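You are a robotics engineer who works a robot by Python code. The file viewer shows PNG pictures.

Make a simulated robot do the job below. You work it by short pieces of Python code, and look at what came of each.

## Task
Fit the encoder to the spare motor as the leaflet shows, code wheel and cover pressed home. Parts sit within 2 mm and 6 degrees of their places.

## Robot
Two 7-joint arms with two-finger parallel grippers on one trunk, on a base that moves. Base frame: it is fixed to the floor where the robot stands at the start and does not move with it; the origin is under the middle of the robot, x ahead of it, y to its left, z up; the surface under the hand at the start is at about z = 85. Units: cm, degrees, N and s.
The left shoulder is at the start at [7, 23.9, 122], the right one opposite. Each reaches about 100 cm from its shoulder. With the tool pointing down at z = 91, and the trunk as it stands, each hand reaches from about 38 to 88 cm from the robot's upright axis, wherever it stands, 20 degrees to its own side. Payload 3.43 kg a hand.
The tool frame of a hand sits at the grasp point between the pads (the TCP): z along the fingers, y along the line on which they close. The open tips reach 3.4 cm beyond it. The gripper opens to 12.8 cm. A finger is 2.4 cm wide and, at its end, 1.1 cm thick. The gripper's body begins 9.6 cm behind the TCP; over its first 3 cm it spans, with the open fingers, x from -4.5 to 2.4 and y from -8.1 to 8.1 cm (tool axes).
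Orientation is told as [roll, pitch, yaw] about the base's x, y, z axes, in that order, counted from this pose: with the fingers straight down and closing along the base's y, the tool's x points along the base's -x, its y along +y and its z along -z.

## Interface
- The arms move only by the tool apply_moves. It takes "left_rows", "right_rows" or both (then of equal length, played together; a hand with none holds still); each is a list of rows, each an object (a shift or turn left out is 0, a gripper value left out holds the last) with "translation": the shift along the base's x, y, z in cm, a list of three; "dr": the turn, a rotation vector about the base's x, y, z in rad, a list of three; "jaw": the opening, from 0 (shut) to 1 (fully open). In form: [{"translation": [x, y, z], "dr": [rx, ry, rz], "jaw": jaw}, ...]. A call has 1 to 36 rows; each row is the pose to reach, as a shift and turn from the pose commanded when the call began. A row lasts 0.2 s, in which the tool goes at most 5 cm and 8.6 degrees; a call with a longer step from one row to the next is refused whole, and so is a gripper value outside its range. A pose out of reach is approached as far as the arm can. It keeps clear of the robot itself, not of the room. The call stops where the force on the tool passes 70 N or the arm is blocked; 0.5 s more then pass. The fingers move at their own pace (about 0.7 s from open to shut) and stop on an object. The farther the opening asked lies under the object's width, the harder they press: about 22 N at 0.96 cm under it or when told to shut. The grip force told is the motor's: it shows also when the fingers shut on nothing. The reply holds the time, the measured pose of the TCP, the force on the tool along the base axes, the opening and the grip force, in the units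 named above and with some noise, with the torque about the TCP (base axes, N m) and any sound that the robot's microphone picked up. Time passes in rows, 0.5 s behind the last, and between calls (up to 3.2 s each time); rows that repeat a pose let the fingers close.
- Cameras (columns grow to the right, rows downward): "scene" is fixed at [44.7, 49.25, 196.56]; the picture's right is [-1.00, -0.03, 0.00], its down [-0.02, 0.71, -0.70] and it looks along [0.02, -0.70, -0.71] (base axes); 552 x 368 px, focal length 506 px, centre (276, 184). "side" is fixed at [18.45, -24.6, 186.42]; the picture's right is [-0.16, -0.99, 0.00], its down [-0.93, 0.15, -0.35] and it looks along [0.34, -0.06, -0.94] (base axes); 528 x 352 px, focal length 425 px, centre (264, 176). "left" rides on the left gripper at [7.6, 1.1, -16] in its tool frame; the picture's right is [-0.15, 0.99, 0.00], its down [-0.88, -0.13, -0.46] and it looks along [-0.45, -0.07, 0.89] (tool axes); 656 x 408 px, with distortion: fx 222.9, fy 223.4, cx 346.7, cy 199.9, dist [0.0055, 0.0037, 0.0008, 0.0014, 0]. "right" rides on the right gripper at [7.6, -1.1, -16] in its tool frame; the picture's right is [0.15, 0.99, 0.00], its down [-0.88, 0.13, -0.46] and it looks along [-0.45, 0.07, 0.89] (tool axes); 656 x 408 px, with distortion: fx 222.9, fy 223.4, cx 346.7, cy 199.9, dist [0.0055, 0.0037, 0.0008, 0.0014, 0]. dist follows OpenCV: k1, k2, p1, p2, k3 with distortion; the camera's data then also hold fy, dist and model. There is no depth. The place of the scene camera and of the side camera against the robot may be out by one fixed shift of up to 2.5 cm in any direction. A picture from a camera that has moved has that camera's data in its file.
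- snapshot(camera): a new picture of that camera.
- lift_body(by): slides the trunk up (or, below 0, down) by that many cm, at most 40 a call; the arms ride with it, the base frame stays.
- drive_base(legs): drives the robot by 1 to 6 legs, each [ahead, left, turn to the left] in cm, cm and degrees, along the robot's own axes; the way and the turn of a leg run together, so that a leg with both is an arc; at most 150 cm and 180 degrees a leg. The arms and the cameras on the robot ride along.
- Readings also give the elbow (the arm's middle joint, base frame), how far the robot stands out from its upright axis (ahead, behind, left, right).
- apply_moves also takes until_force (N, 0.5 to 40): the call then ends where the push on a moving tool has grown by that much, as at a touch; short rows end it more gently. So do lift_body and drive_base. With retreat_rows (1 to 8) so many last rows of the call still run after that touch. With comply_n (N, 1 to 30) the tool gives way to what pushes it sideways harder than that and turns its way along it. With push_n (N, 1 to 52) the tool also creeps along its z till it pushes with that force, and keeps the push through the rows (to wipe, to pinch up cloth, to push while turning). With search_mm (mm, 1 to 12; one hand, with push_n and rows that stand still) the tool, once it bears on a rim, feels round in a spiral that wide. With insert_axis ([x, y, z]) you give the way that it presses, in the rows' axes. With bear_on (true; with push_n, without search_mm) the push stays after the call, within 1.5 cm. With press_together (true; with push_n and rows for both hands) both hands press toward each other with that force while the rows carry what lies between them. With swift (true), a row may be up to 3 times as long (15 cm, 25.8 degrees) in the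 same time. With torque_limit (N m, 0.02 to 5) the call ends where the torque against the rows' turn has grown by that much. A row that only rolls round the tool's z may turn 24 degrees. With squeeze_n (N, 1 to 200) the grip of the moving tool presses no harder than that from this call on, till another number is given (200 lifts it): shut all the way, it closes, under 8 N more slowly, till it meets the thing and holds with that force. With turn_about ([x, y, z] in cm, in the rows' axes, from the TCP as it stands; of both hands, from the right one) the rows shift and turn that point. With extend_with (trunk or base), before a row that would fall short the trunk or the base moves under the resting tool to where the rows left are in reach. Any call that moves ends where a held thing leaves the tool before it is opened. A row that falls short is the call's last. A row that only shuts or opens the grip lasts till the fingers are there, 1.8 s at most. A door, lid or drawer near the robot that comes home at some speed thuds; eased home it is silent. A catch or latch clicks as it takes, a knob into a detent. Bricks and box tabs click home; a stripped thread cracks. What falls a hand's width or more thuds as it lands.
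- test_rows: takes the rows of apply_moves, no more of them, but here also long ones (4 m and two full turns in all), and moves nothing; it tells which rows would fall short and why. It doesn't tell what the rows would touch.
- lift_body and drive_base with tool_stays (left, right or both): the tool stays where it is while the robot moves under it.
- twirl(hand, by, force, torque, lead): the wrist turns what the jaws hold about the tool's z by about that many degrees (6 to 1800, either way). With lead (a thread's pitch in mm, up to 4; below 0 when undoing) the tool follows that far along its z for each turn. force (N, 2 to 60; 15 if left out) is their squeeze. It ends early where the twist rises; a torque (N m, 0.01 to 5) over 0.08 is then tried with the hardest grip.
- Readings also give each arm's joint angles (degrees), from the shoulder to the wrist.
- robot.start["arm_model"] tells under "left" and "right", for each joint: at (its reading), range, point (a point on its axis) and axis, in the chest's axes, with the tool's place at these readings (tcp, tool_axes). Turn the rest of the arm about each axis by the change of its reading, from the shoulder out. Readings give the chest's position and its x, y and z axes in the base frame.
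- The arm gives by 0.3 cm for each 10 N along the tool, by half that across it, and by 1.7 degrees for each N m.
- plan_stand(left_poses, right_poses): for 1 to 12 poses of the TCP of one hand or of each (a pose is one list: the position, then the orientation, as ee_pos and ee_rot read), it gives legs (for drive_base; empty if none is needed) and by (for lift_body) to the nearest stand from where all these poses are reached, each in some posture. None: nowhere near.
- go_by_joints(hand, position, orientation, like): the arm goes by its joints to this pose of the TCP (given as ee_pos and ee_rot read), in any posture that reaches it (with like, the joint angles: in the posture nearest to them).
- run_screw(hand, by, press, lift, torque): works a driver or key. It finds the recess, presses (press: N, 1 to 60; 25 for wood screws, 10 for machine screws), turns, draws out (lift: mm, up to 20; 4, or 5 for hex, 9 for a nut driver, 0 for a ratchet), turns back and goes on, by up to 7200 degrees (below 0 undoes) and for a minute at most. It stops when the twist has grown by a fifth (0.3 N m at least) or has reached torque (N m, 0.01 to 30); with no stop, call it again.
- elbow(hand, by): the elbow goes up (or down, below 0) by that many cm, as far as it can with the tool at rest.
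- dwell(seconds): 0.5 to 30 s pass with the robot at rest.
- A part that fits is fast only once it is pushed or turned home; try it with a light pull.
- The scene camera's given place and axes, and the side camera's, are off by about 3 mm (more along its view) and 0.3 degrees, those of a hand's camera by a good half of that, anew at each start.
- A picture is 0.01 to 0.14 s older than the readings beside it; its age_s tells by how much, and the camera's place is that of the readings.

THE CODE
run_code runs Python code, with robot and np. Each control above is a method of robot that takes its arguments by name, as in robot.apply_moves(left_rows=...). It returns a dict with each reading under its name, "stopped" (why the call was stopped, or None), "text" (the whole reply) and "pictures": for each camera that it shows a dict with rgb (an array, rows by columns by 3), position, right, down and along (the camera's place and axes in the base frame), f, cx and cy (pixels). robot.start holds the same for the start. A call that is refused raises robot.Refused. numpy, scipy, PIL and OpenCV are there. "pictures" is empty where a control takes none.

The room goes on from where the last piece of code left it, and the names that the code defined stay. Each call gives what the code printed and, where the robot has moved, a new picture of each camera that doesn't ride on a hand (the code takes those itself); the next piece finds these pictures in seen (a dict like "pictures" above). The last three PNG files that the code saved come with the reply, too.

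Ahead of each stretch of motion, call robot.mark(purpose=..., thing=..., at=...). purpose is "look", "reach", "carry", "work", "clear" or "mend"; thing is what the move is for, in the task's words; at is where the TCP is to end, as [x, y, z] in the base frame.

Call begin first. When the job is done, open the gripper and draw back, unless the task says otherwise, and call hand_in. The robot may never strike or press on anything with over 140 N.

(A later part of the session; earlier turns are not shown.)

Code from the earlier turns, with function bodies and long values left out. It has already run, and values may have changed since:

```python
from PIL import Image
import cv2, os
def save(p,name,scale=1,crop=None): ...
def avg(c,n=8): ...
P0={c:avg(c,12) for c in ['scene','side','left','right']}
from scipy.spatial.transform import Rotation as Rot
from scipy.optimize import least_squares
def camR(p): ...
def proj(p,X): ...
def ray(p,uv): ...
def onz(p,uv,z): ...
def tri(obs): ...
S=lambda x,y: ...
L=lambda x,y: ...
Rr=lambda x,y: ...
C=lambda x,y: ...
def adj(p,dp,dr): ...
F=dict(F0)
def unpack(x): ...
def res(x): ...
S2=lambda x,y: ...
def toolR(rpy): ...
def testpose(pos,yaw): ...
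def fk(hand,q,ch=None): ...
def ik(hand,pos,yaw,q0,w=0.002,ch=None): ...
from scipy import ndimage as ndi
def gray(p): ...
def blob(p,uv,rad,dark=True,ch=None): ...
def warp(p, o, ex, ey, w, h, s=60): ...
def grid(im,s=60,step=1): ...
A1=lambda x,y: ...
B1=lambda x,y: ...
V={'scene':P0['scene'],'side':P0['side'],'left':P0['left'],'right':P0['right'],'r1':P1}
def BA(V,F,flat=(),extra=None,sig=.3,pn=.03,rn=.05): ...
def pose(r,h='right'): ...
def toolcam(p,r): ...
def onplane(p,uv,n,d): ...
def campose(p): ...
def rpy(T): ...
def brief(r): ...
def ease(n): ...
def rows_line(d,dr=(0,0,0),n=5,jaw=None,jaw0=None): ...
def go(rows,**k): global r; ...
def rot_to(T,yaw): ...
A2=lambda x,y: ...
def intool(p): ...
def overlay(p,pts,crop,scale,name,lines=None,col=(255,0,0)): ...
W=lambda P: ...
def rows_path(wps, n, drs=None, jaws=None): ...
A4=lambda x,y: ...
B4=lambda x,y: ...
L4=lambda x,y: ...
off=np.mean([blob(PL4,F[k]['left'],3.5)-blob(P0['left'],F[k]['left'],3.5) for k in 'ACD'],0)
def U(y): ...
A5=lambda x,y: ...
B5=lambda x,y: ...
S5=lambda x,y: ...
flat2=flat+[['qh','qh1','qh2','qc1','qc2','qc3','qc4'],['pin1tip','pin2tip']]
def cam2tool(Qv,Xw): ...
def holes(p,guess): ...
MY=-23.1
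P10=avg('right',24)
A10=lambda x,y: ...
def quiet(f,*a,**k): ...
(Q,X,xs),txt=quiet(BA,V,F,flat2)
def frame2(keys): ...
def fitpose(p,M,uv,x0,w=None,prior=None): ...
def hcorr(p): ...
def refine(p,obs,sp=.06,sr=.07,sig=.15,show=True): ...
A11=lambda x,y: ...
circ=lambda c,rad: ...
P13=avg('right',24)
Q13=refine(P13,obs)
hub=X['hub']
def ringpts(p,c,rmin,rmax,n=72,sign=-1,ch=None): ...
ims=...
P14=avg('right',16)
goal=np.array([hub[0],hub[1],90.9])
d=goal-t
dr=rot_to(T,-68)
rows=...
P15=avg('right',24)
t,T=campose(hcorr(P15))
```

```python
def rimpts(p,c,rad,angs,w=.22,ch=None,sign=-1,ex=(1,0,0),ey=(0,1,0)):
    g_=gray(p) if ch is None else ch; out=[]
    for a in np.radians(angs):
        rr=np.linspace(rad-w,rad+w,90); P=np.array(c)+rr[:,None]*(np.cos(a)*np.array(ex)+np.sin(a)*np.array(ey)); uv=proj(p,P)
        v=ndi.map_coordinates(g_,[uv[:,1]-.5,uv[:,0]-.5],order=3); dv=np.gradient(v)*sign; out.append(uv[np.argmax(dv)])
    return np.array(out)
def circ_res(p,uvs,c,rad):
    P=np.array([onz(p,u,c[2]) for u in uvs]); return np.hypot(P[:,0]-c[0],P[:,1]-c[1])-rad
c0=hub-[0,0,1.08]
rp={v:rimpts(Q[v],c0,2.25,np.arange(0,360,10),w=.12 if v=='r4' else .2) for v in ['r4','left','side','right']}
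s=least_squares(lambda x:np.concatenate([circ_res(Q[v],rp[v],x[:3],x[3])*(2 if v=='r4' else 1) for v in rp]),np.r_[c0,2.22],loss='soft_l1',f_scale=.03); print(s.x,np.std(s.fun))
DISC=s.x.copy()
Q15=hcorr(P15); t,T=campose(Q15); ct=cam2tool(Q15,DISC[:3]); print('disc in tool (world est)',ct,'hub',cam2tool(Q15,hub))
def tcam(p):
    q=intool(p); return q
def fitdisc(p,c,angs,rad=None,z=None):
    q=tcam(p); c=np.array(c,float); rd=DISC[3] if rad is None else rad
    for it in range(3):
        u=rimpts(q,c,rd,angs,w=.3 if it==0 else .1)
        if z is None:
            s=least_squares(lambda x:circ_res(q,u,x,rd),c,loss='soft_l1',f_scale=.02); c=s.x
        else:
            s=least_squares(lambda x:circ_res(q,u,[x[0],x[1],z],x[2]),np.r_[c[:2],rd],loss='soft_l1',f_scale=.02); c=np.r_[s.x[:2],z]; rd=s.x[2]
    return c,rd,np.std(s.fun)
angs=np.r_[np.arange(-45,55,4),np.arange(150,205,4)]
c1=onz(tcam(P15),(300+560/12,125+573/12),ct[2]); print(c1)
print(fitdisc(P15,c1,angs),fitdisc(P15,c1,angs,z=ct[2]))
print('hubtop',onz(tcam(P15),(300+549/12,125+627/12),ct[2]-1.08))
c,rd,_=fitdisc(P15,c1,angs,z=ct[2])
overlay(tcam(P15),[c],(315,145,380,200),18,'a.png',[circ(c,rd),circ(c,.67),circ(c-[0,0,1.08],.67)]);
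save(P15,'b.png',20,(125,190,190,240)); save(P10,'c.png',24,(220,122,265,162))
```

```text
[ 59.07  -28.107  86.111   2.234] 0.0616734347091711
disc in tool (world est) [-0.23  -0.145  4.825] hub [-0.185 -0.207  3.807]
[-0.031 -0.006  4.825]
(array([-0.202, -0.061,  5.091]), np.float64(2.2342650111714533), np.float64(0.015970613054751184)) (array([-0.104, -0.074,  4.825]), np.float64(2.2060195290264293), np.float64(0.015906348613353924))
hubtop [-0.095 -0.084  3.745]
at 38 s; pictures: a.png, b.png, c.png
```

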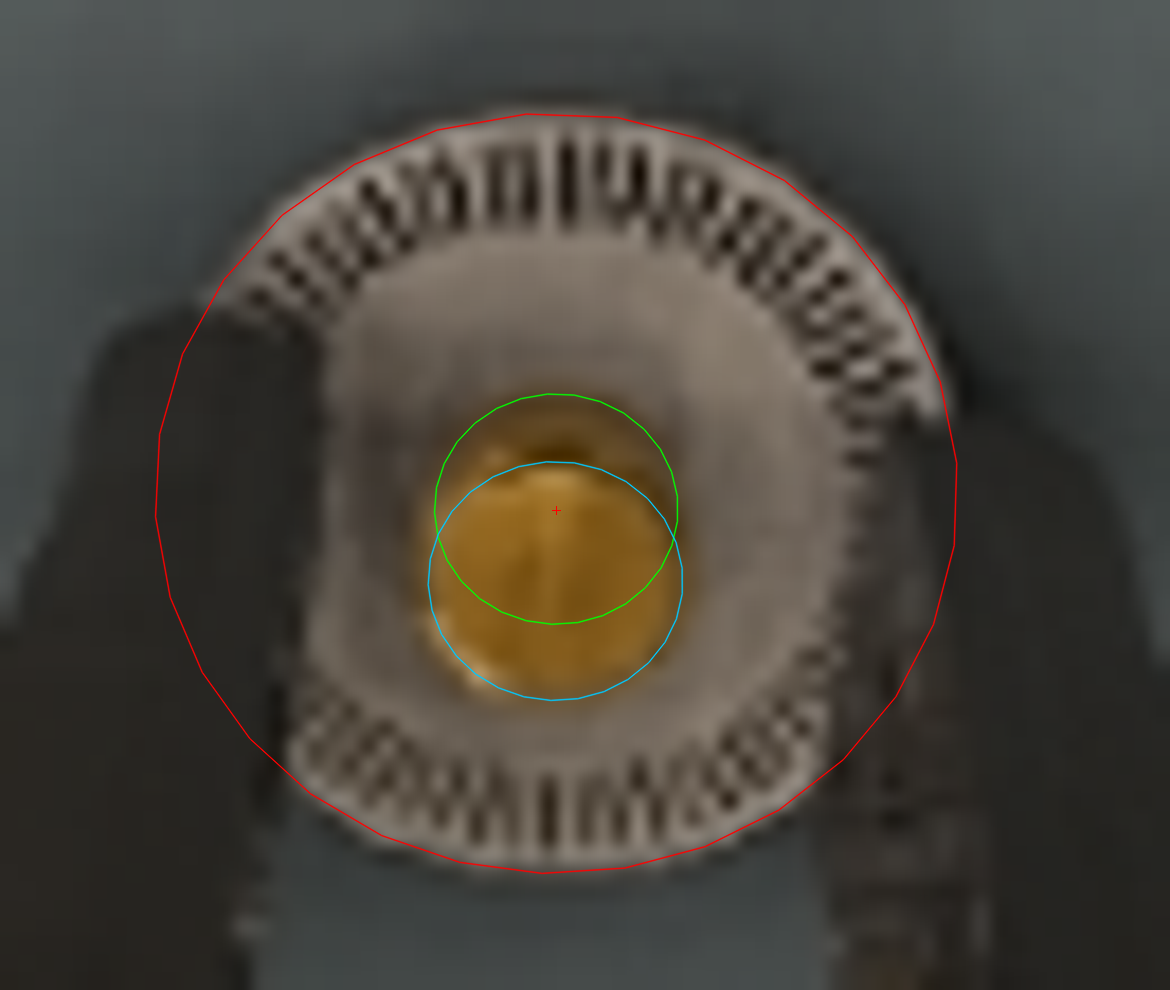

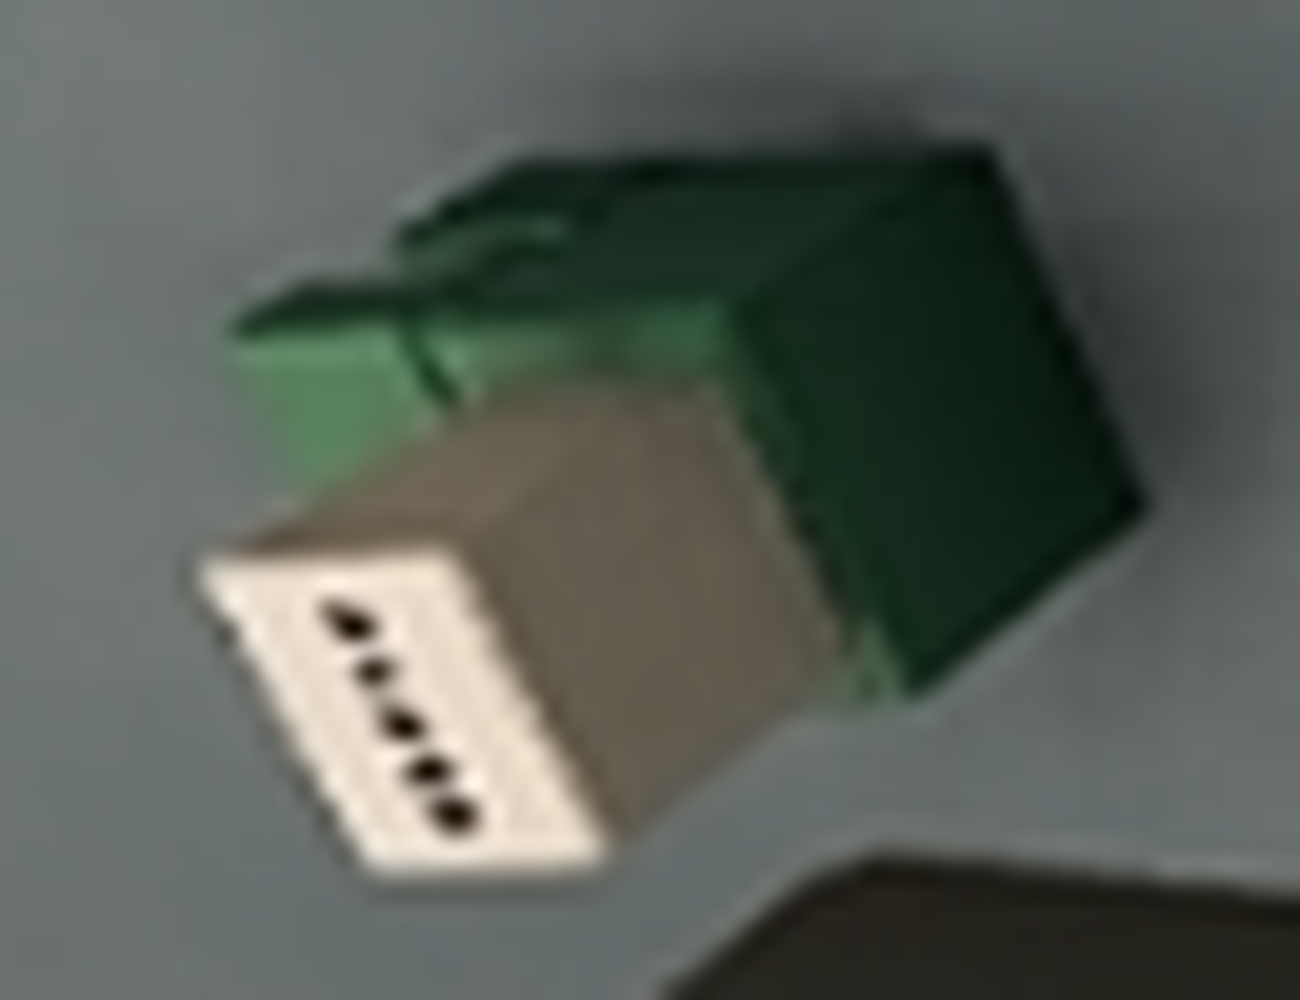

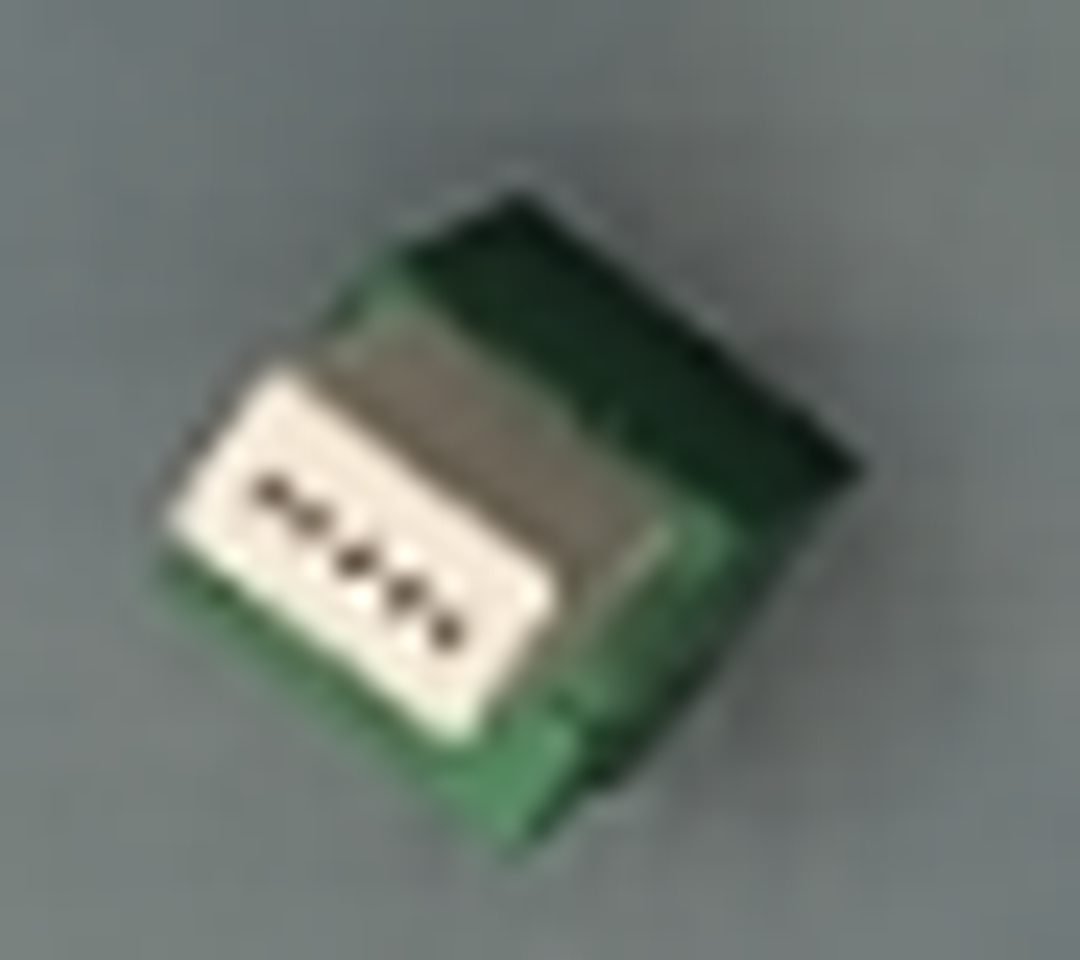

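```python
t,T=campose(Q15); dr=rot_to(T,-68)*0.8; Tn=Rot.from_rotvec(dr).as_matrix()@T
cw=t+T@np.array([-0.11,-0.07,4.85])
d=cw-Tn@np.array([0.03,0.02,3.24])-t; print(d)
rows=[{'translation':[d[0]*a,d[1]*a,d[2]*b],'dr':list(dr*a),'jaw':j/12.8} for a,b,j in [(.6,.25,2.7),(1,.6,2.5),(1,.88,2.2),(1,1,1.9),(1,1,1.6),(1,1,1.2),(1,1,.6),(1,1,0.2),(1,1,0.2)]]
go(rows)
P16=avg('right',24); t,T=campose(hcorr(P16)); print(t,rpy(T))
angs2=np.r_[np.arange(-50,55,4),np.arange(168,192,3)]
print(fitdisc(P16,[0.03,0.02,3.25],angs2,rad=2.21),fitdisc(P16,[0.03,0.02,3.25],angs2,rad=2.21,z=3.25))
save(P16,'b.png',12,(300,125,400,215))
```

```text
[-0.001 -0.172 -1.61 ]
t=40.6 pos=[59.09, -28.09, 89.47] rot=[0.1, 0.3, -67.5] F=[-0.1, 0.2, -0.4] Tq=[0.01, 0.0, 0.0] gap=1.31 grip=22.5 q=[89.0, 47.9, -104.0, 104.4, -94.6, 75.6, -55.3] stopped=None
   right joints allow a turn about the tool's z of: [230.0, -110.0]
[ 59.064 -28.234  89.318] [  0.061   0.06  -67.57 ]
(array([-0.03 ,  0.038,  3.425]), 2.21, np.float64(0.012320355447757688)) (array([0.039, 0.028, 3.25 ]), np.float64(2.190052762891133), np.float64(0.011872673086332374))
at 41 s; pictures: scene, side, b.png
```

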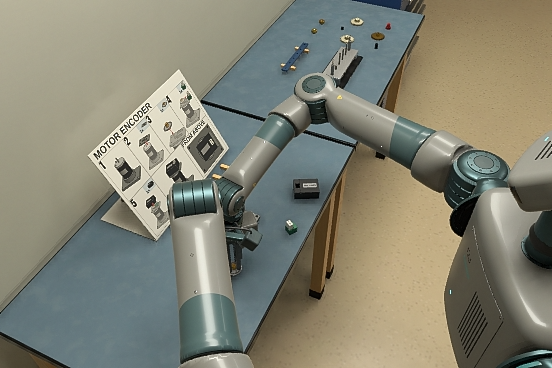

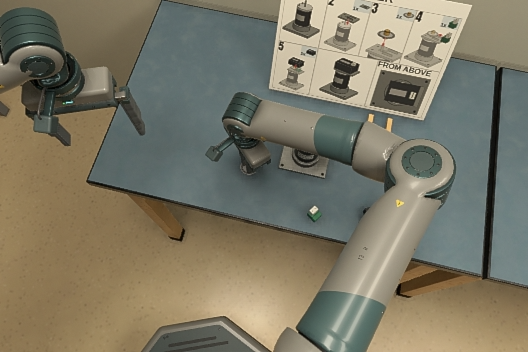

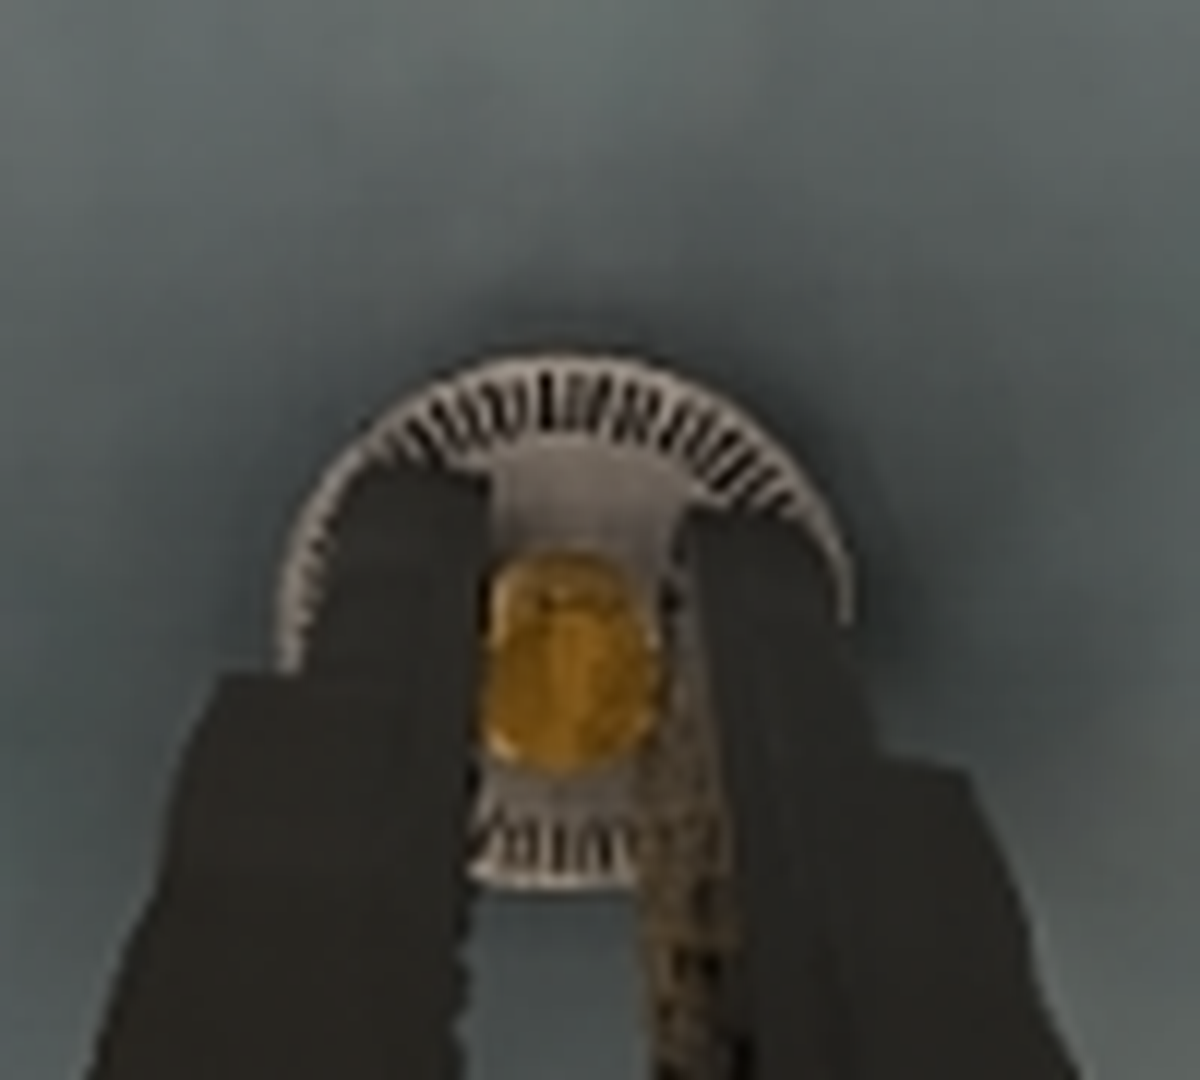

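```python
t,T=campose(hcorr(P16)); ST=X['shafttip'].copy()
wt=np.array([0.02,0.03,3.3]); Tg=toolR([0,0,MY])
goal=ST+[0,0,0.55]-Tg@(wt+[0,0,.95]); d=goal-t; dr=rot_to(T,MY); print(goal)
rows=rows_path([[0,0,2.5],[d[0]*.15,d[1]*.15,d[2]*.7],[d[0]*.55,d[1]*.55,d[2]+1.0],[d[0]*.95,d[1]*.95,d[2]+.8],d],15,drs=[dr*0,dr*.35,dr*.7,dr,dr]); rows.append(dict(rows[-1]))
print(robot.test_rows(right_rows=rows)['text'])
robot.mark(purpose='carry',thing='code wheel',at=[ST[0],ST[1],100.4])
go(rows)
P17=avg('right',24); t,T=campose(hcorr(P17)); print(t,rpy(T))
save(P17,'a.png',9,(280,85,430,225))
PL17=avg('left',16); save(PL17,'c.png',14,(60,140,160,210))
```

```text
[ 59.913 -42.872 102.867]
max step 2.2 5.08
every row is in reach
t=44.2 pos=[59.8, -42.92, 102.93] rot=[-0.1, 0.2, -23.4] F=[0.0, -0.4, -0.3] Tq=[0.01, 0.02, -0.01] gap=1.3 grip=22.5 q=[98.4, 61.1, -96.8, 97.6, -86.0, 90.0, -120.4] stopped=None
   right joints allow a turn about the tool's z of: [290.0, -50.0]
[ 60.047 -42.887 102.952] [ -0.069   0.236 -23.379]
at 44 s; pictures: scene, side, a.png, c.png
```

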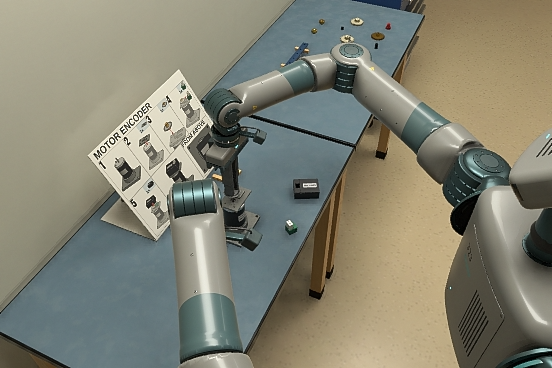

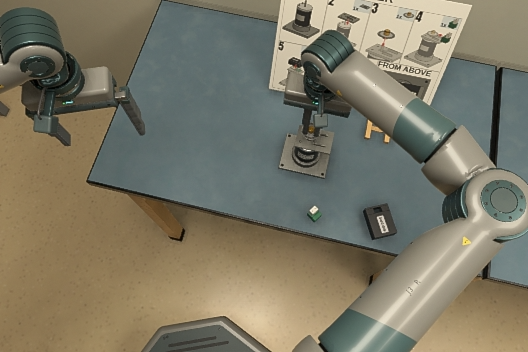

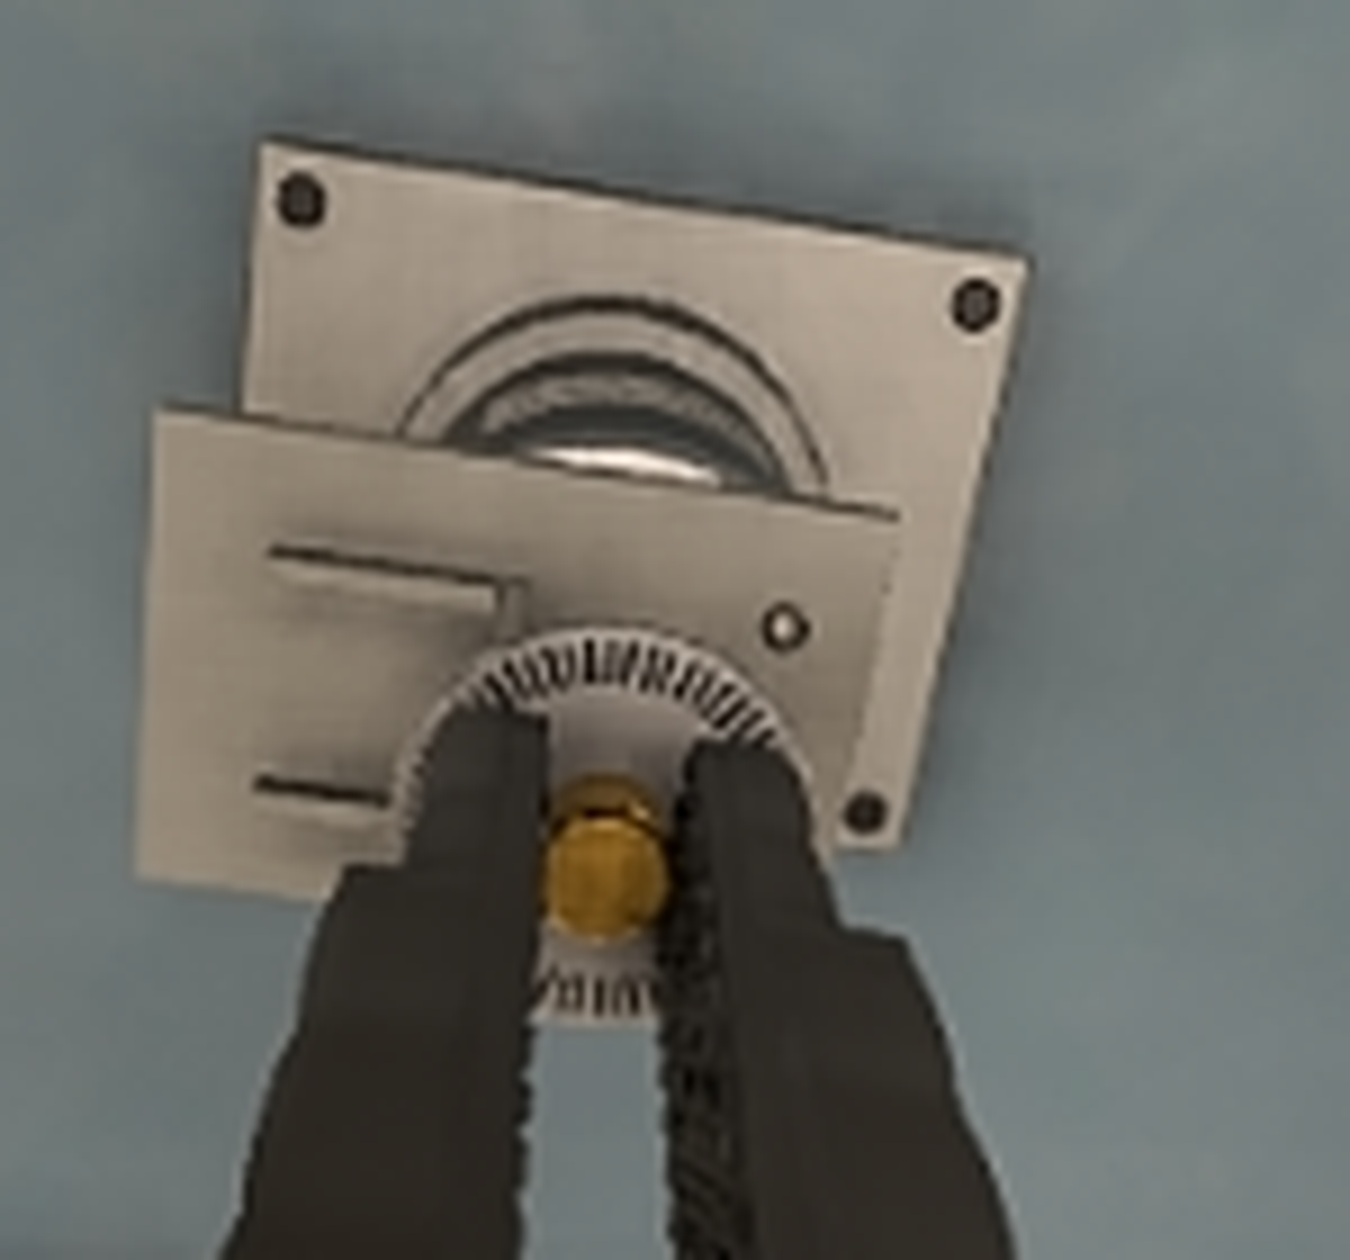

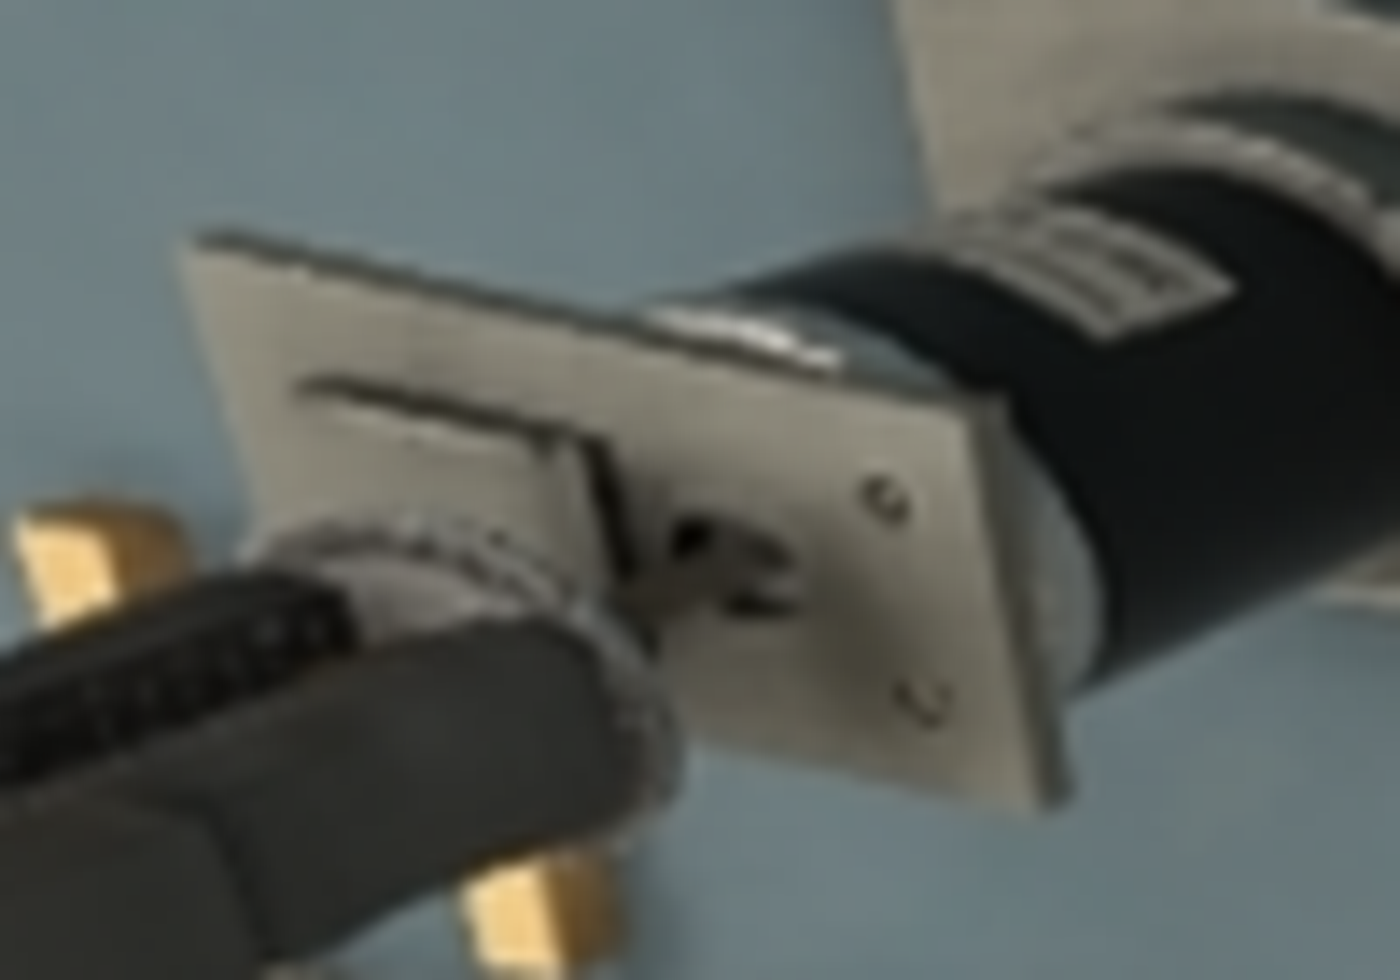

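```python
A14=lambda x,y:np.array([290+x/10,55+y/10]); A17=lambda x,y:np.array([280+x/9,85+y/9]); L17=lambda x,y:np.array([60+x/14,140+y/14])-off
V['r13']=P13;V['r14']=P14;V['r17']=P17
F['D']['r13']=blob(P13,A11(294,174),4.7);F['A']['r13']=blob(P13,A11(1001,287),4.7)
F['shafttip']['r13']=blob(P13,A11(591,1012),2.6,dark=False);F['pin1tip']['r13']=blob(P13,A11(460,692),2.0,dark=False);F['pin2tip']['r13']=blob(P13,A11(788,742),2.0,dark=False)
F['D']['r14']=blob(P14,A14(333,371),4.2);F['A']['r14']=blob(P14,A14(958,470),4.2);F['C']['r14']=blob(P14,A14(268,1120),3.2)
F['shafttip']['r14']=blob(P14,A14(595,1068),2.2,dark=False);F['pin1tip']['r14']=blob(P14,A14(484,804),1.8,dark=False);F['pin2tip']['r14']=blob(P14,A14(761,846),1.8,dark=False)
F['C']['r17']=blob(P17,A17(301,200),4.2);F['D']['r17']=blob(P17,A17(975,305),4.2);F['A']['r17']=blob(P17,A17(865,812),3.2)
F['pin1tip']['r17']=blob(P17,A17(787,628),1.8,dark=False)
F['m1']=dict(r13=A11(307,533),r14=A14(360,670),r17=A17(899,521),left=L17(968,415))
F['m2']=dict(r13=A11(226,1412),r14=A14(279,1432),r17=A17(154,412),left=L17(175,250))
F['m3']=dict(r13=A11(788,1484),r14=A14(766,1503),r17=A17(133,877))
F['m4']=dict(r13=A11(977,634),r14=A14(920,754),left=L17(1035,812))
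flat3=flat2+[['m1','m2','m3','m4']]
(Q,X,xs),txt=quiet(BA,V,F,flat3,pn=.07,rn=.06); print('\n'.join(l for l in txt.split('\n') if l.startswith(('cost','A ','C ','D ','pin','shaft','m','hub','qh ','phole'))))
print('shaft in tool',cam2tool(Q['r17'],X['shafttip']),rpy(campose(Q['r17'])[1]))
angs3=np.r_[np.arange(-40,45,4)]
def shift(pa,pb,box):
    a=gray(pa)[box[1]:box[3],box[0]:box[2]].astype(np.float32); b=gray(pb)[box[1]:box[3],box[0]:box[2]].astype(np.float32)
    w=np.eye(2,3,dtype=np.float32); cc,w=cv2.findTransformECC(a,b,w,cv2.MOTION_TRANSLATION,(3,100,1e-6),None,1); return w[:,2],cc
print(shift(P16,P17,(338,156,360,164)),shift(P16,P17,(341,192,353,198)))
```

```text
cost 35.28155695391831 shift [ 1.16  -1.03  -0.422] handcam [-0.025  0.046  0.174] [ 0.047 -0.009  0.021] +- [0.047 0.095 0.172] [0.068 0.068 0.09 ]
A [ 65.801 -39.736  86.105] [0.05 0.05 0.21] {'side': (0.0, 0.2), 'left': (-0.1, 0.1), 'r1': (-0.0, -0.1), 'r5': (-0.1, -0.1), 'r10': (0.0, -0.1), 'r13': (0.0, 0.1), 'r14': (0.1, 0.1), 'r17': (-0.2, -0.1)}
C [ 53.995 -45.995  86.107] [0.05 0.04 0.21] {'side': (0.2, 0.1), 'left': (0.0, -0.1), 'right': (-0.1, 0.0), 'scene': (-0.1, 0.1), 'r1': (-0.0, -0.0), 'r4': (-0.0, 0.0), 'r5': (-0.1, 0.0), 'r14': (0.1, 0.0), 'r17': (0.1, 0.1)}
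D [ 58.072 -36.434  86.112] [0.05 0.05 0.21] {'side': (-0.0, -0.1), 'left': (0.1, 0.1), 'right': (0.1, -0.1), 'r4': (-0.0, -0.1), 'r5': (-0.0, 0.0), 'r10': (-0.0, -0.0), 'r13': (0.1, -0.1), 'r14': (0.1, -0.0), 'r17': (-0.2, -0.0)}
hub [ 58.957 -28.113  87.072] [0.06 0.07 0.22] {'side': (-0.1, -0.1), 'left': (-0.1, -0.1), 'right': (0.4, 0.0), 'r4': (-0.1, 0.0)}
phole [ 64.706 -62.088  86.83 ] [0.05 0.05 0.22] {'side': (0.0, 0.4), 'left': (-0.0, 0.1), 'right': (0.0, -0.0), 'scene': (0.1, -0.0), 'r1': (0.1, 0.1), 'r2': (-0.0, 0.0)}
shaftbase [ 59.892 -42.858  95.514] [0.04 0.05 0.2 ] {'side': (-0.1, -0.1), 'scene': (0.0, -0.0), 'r1': (0.3, 0.1), 'r4': (-0.4, -0.2), 'r5': (0.1, -0.0)}
shafttip [ 59.886 -42.87   98.046] [0.04 0.04 0.2 ] {'side': (0.0, 0.3), 'left': (0.1, -0.4), 'scene': (-0.1, -0.3), 'r4': (-0.0, 0.1), 'r5': (-0.0, -0.0), 'r13': (0.1, -0.0), 'r14': (-0.1, 0.1)}
pin2tip [ 61.91  -41.655  96.029] [0.04 0.05 0.2 ] {'r1': (-0.2, -0.0), 'left': (-0.2, 0.6), 'r4': (0.2, 0.1), 'r5': (-0.0, 0.1), 'r10': (0.1, 0.1), 'r13': (-0.2, -0.3), 'r14': (-0.0, -0.3)}
pin1tip [ 59.349 -40.568  96.018] [0.04 0.05 0.2 ] {'r4': (0.1, 0.1), 'left': (-0.6, 0.2), 'r10': (-0.1, 0.2), 'r13': (0.1, -0.2), 'r14': (0.0, -0.1), 'r17': (-0.2, -0.3)}
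qh [ 66.718 -53.466  85.628] [0.05 0.05 0.22] {'r4': (0.0, 0.0), 'left': (0.2, 0.2), 'side': (-0.1, -0.2), 'r5': (-0.1, 0.2)}
m1 [ 58.512 -39.012  96.134] [0.05 0.05 0.2 ] {'r13': (0.0, 0.2), 'r14': (-0.3, -0.1), 'r17': (0.2, 0.1), 'left': (-0.1, 0.2)}
m2 [ 55.208 -46.698  96.147] [0.05 0.05 0.2 ] {'r13': (0.1, 0.0), 'r14': (0.1, 0.5), 'r17': (0.1, -0.1), 'left': (0.3, -0.4)}
m3 [ 60.34  -48.919  96.14 ] [0.04 0.05 0.2 ] {'r13': (-0.0, 0.1), 'r14': (-0.1, -0.0), 'r17': (0.0, 0.2)}
m4 [ 63.61  -41.186  96.145] [0.05 0.05 0.2 ] {'r13': (-0.1, 0.1), 'r14': (-0.0, 0.1), 'left': (0.5, 0.1)}
shaft in tool [ 0.135 -0.024  4.812] [ -0.106   0.311 -23.332]
(array([0.045, 0.048], dtype=float32), 0.9733414688528912) (array([0.001, 0.117], dtype=float32), 0.9588926739920614)
at 44 s; pictures: none, as the robot has not moved
```

```python
Ql=dict(Q['left']); Ql['rgb']=PL17['rgb']
off17=np.mean([blob(PL17,F[k]['left'],3.5)-blob(P0['left'],F[k]['left'],3.5) for k in 'ACD'],0); print(off17,off)
Ql['cx']=Ql['cx']+off17[0]; Ql['cy']=Ql['cy']+off17[1]
t,T=campose(Q['r17']); W=lambda P:np.array(P)@T.T+t
ln=[W(circ([0.039,0.028,3.25],2.19)),W(circ([-0.03,0.038,3.425],2.21)),W(circ([-0.10,0.048,3.6],2.23)),[X['shaftbase'],X['shafttip']],[X[k] for k in ['m1','m2','m3','m4','m1']]]
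overlay(Ql,None,(68,160,128,208),24,'a.png',ln);
overlay(Ql,None,(68,160,128,208),24,'b.png',[]);
```

```text
[-0.362  0.169] [-0.099  0.18 ]
at 44 s; pictures: a.png, b.png
```

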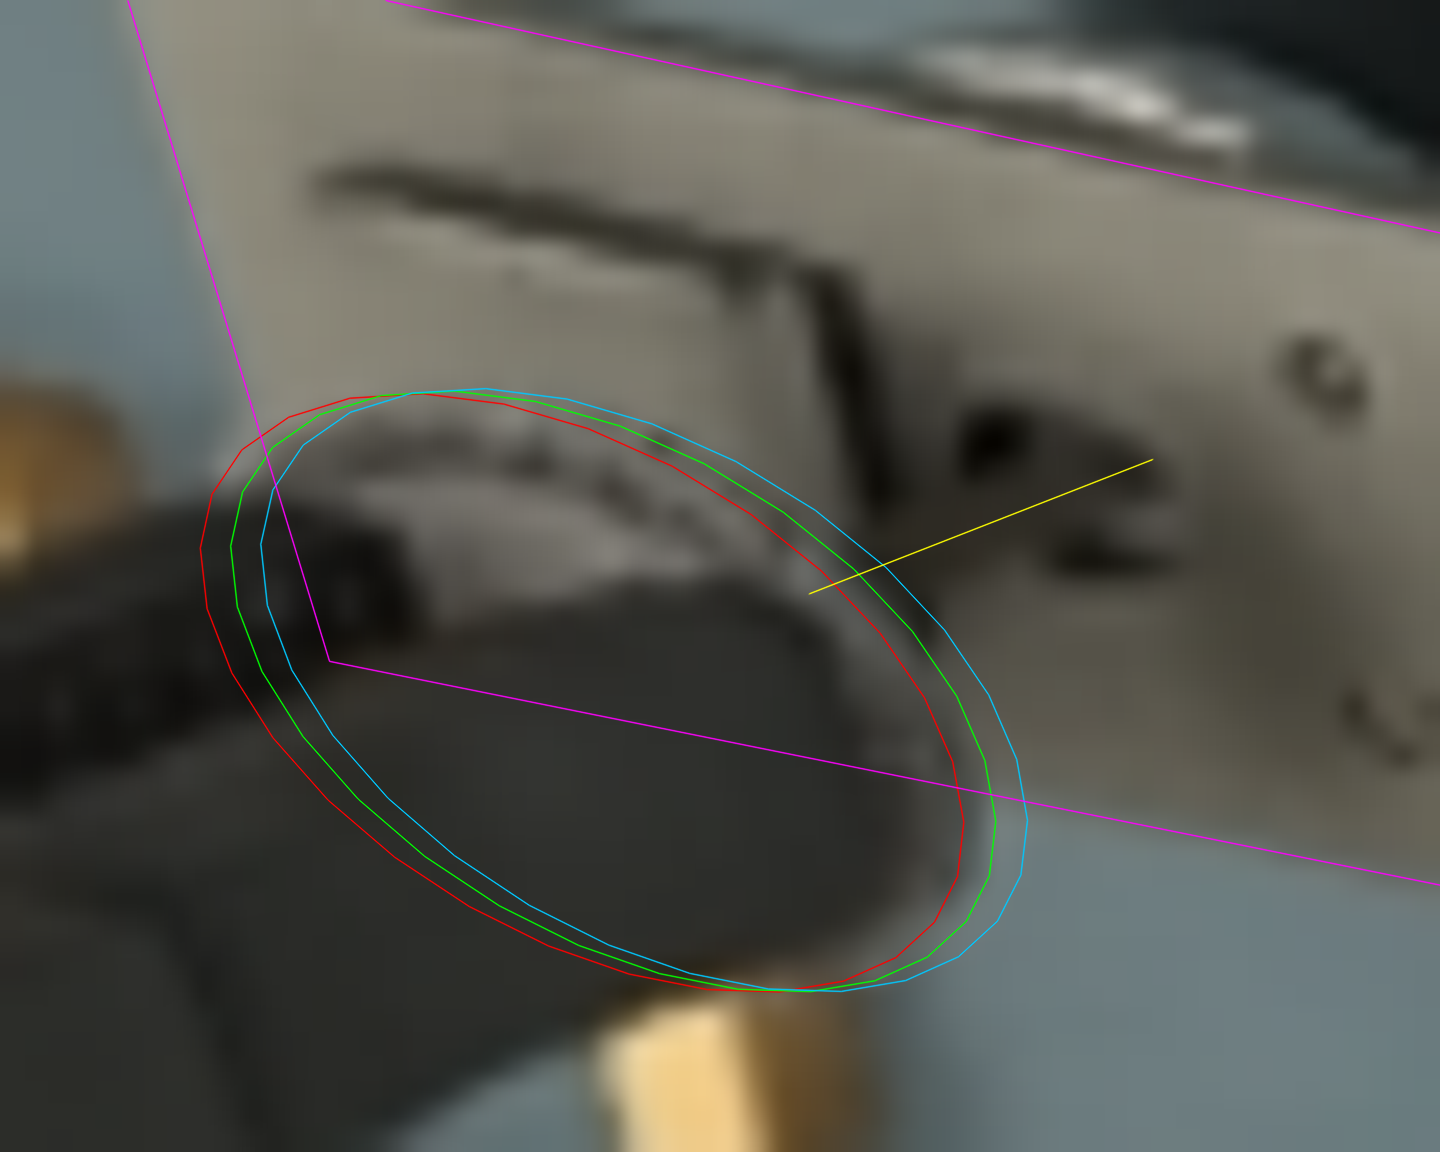

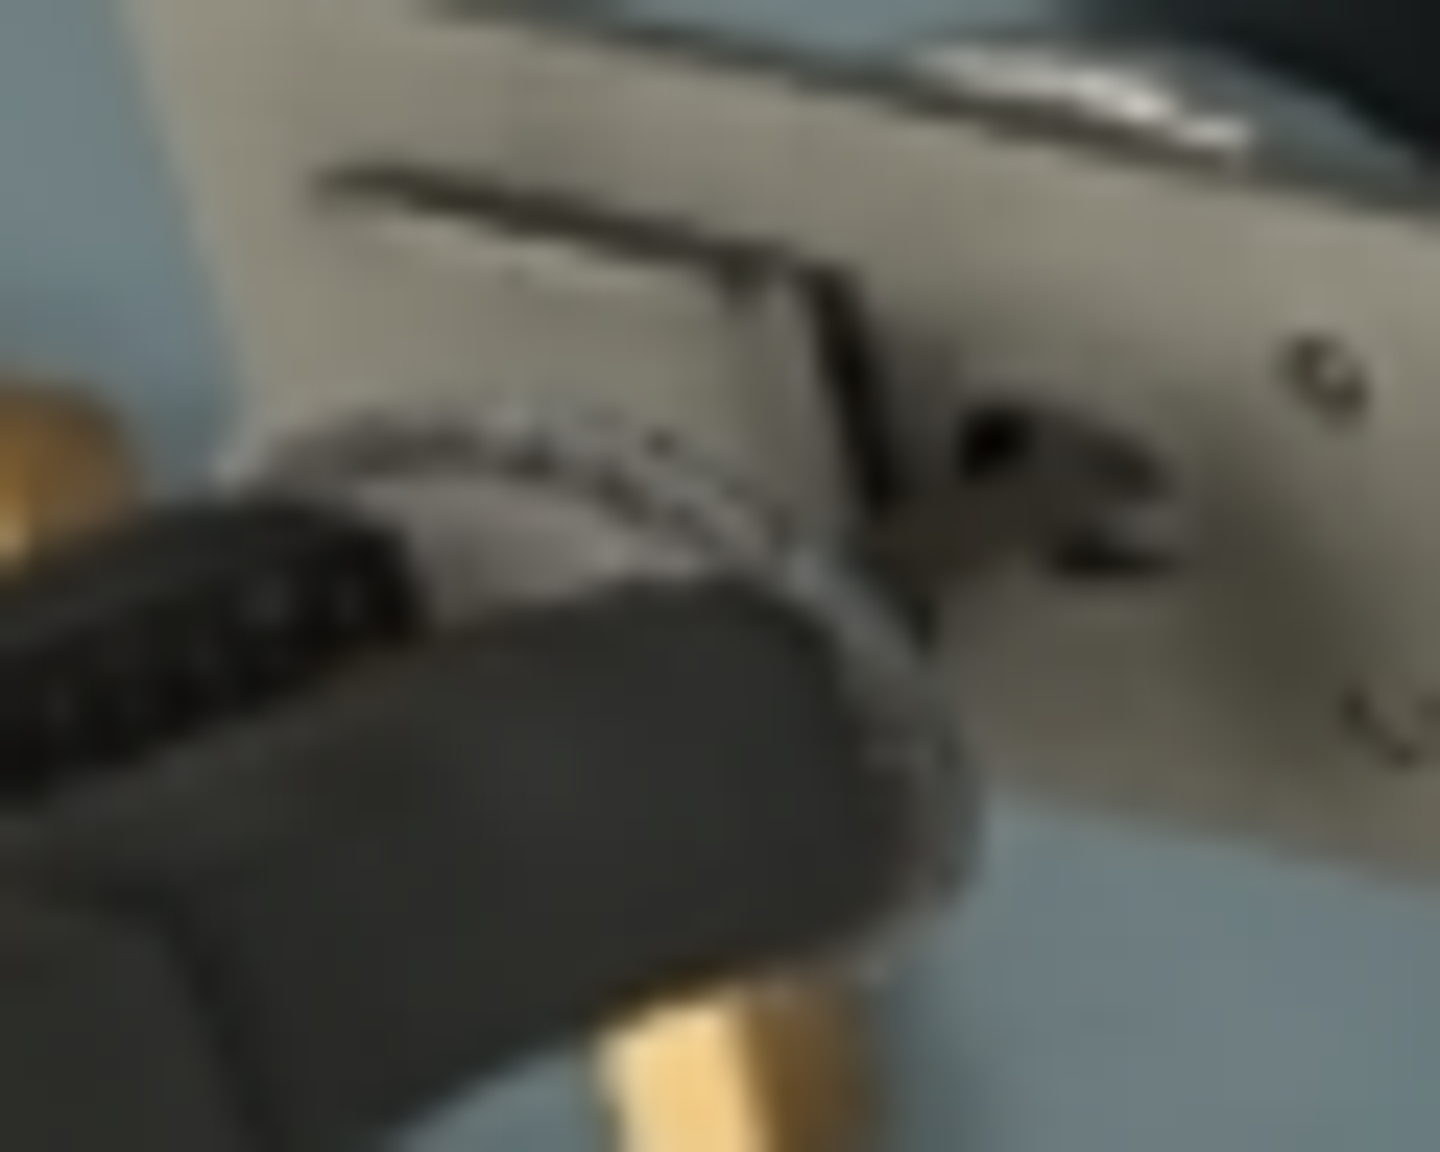

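```python
wt=np.array([0.01,0.033,3.33])
t,T=campose(Q['r17']); d=T@np.array([0.11,-0.055,0])+[0,0,-0.2]
go([{'translation':list(d*.6)},{'translation':list(d)},{'translation':list(d)}])
def look17(tag=None):
    p=avg('right',24); q=hcorr(p); obs=[]
    for k,rad,dk in [('C',4.2,True),('D',4.2,True),('A',3.2,True)]:
        obs.append((k,blob(p,proj(q,X[k])[0],rad,dk)))
    q=refine(p,obs,sp=.1,show=False)
    u=blob(p,proj(q,X['pin1tip'])[0],1.8,False)
    if np.linalg.norm(u-proj(q,X['pin1tip'])[0])<1.2: obs.append(('pin1tip',u-(F['pin1tip']['r17']-proj(Q['r17'],X['pin1tip'])[0])))
    q=refine(p,obs,sp=.1)
    print('shaft in tool',cam2tool(q,X['shafttip']),'minus wheel',cam2tool(q,X['shafttip'])-wt,rpy(campose(q)[1]),'wheel shift',shift(P17,p,(338,156,360,164))[0],shift(P17,p,(343,178,353,192))[0])
    return p,q
P18,Q18=look17()
```

```text
t=44.9 pos=[59.81, -42.82, 102.84] rot=[-0.1, 0.2, -23.4] F=[0.5, 0.6, -0.2] Tq=[-0.01, 0.05, -0.02] gap=1.3 grip=22.0 q=[98.2, 61.2, -96.9, 97.8, -86.2, 89.9, -120.2] stopped=None
   right joints allow a turn about the tool's z of: [290.0, -50.0]
refine [-0.102 -0.086  0.007] [0.013 0.046 0.01 ] [ 0.08 -0.05 -0.09 -0.16  0.03  0.03 -0.04  0.12]
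shaft in tool [ 0.077 -0.049  4.556] minus wheel [ 0.067 -0.082  1.226] [ -0.17    0.343 -23.376] wheel shift [0.012 0.001] [-0.005  0.006]
at 45 s; pictures: scene, side
```

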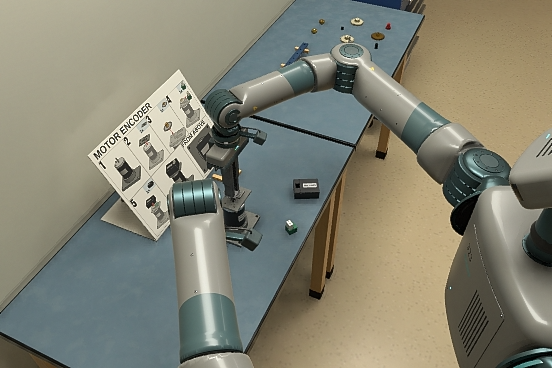

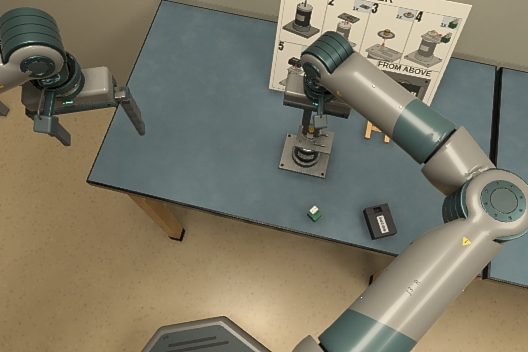

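```python
t,T=campose(Q18); d=T@np.array([0.06,-0.08,0]); d[2]=0
rows=[{'translation':[d[0],d[1],-z]} for z in [0.0,.08,.2,.35,.5,.7,.9,1.1,1.3,1.5,1.7,1.9,2.05,2.2,2.35]]
go(rows,until_force=6)
P19,Q19=look17()
save(P19,'a.png',9,(280,85,430,225))
```

```text
t=49.0 pos=[59.76, -42.87, 100.76] rot=[0.2, -0.1, -23.3] F=[1.8, 1.3, 2.9] Tq=[0.03, -0.06, 0.07] gap=1.3 grip=21.9 q=[96.2, 61.6, -97.0, 98.2, -87.5, 87.6, -120.3] stopped=stopped in row 15 (right hand): the force on the tool changed by as much as was asked; the commanded pose now lies on the row's line, as far along as the tool got
   right joints allow a turn about the tool's z of: [290.0, -50.0]
   heard: snap
   stopped in row 15 (right hand): the force on the tool changed by as much as was asked; the commanded pose now lies on the row's line, as far along as the tool got
refine [-0.021 -0.039 -0.075] [-0.052  0.034 -0.07 ] [ 0.11  0.03  0.1  -0.12 -0.46  0.03  0.13  0.04]
Traceback (most recent call last):
  File "code42", line 5, in <module>
    P19,Q19=look17()
            ~~~~~~^^
  File "code41", line 13, in look17
    print('shaft in tool',cam2tool(q,X['shafttip']),'minus wheel',cam2tool(q,X['shafttip'])-wt,rpy(campose(q)[1]),'wheel shift',shift(P17,p,(338,156,360,164))[0],shift(P17,p,(343,178,353,192))[0])
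                                                                                                                                ~~~~~^^^^^^^^^^^^^^^^^^^^^^^^^
  File "code39", line 20, in shift
    w=np.eye(2,3,dtype=np.float32); cc,w=cv2.findTransformECC(a,b,w,cv2.MOTION_TRANSLATION,(3,100,1e-6),None,1); return w[:,2],cc
                                         ~~~~~~~~~~~~~~~~~~~~^^^^^^^^^^^^^^^^^^^^^^^^^^^^^^^^^^^^^^^^^^^^^^^^^^
cv2.error: OpenCV(4.12.0) /io/opencv/modules/video/src/ecc.cpp:589: error: (-7:Iterations do not converge) The algorithm stopped before its convergence. The correlation is going to be minimized. Images may be uncorrelated or non-overlapped in function 'findTransformECC'
at 49 s; pictures: scene, side
```

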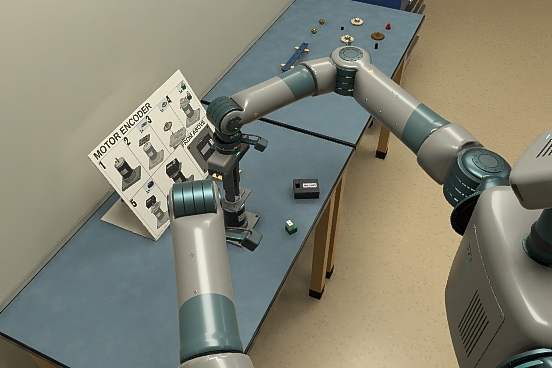

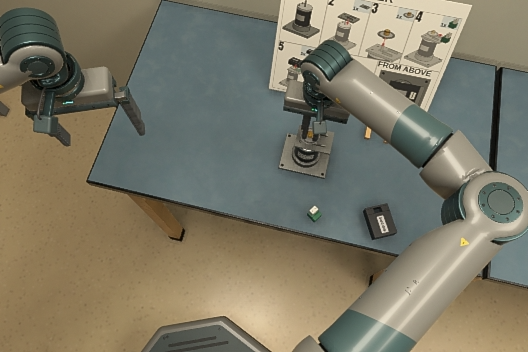

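```python
def look17b():
    p=avg('right',24); q=hcorr(p); obs=[]
    for k,rad,dk in [('C',4.2,True),('D',4.2,True)]:
        obs.append((k,blob(p,proj(q,X[k])[0],rad,dk)))
    q=refine(p,obs,sp=.1,show=False)
    u=blob(p,proj(q,X['pin1tip'])[0],1.8,False)
    if np.linalg.norm(u-proj(q,X['pin1tip'])[0])<1.2: obs.append(('pin1tip',u-(F['pin1tip']['r17']-proj(Q['r17'],X['pin1tip'])[0])))
    q=refine(p,obs,sp=.1)
    print('shaft in tool',cam2tool(q,X['shafttip']),rpy(campose(q)[1]))
    return p,q
P19,Q19=look17b()
save(P19,'a.png',9,(280,85,430,225))
PL19=avg('left',16); save(PL19,'c.png',14,(60,140,160,210))
a=overlay(P17,None,(315,148,380,205),12,None); b=overlay(P19,None,(315,148,380,205),12,None); Image.fromarray(np.hstack([a,b])).save('b.png')
```

```text
refine [-0.026 -0.031 -0.043] [-0.005  0.013  0.008] [ 0.05  0.01 -0.07 -0.06  0.01  0.03]
shaft in tool [0.054 0.012 2.594] [  0.217   0.073 -23.292]
at 49 s; pictures: a.png, c.png, b.png
```

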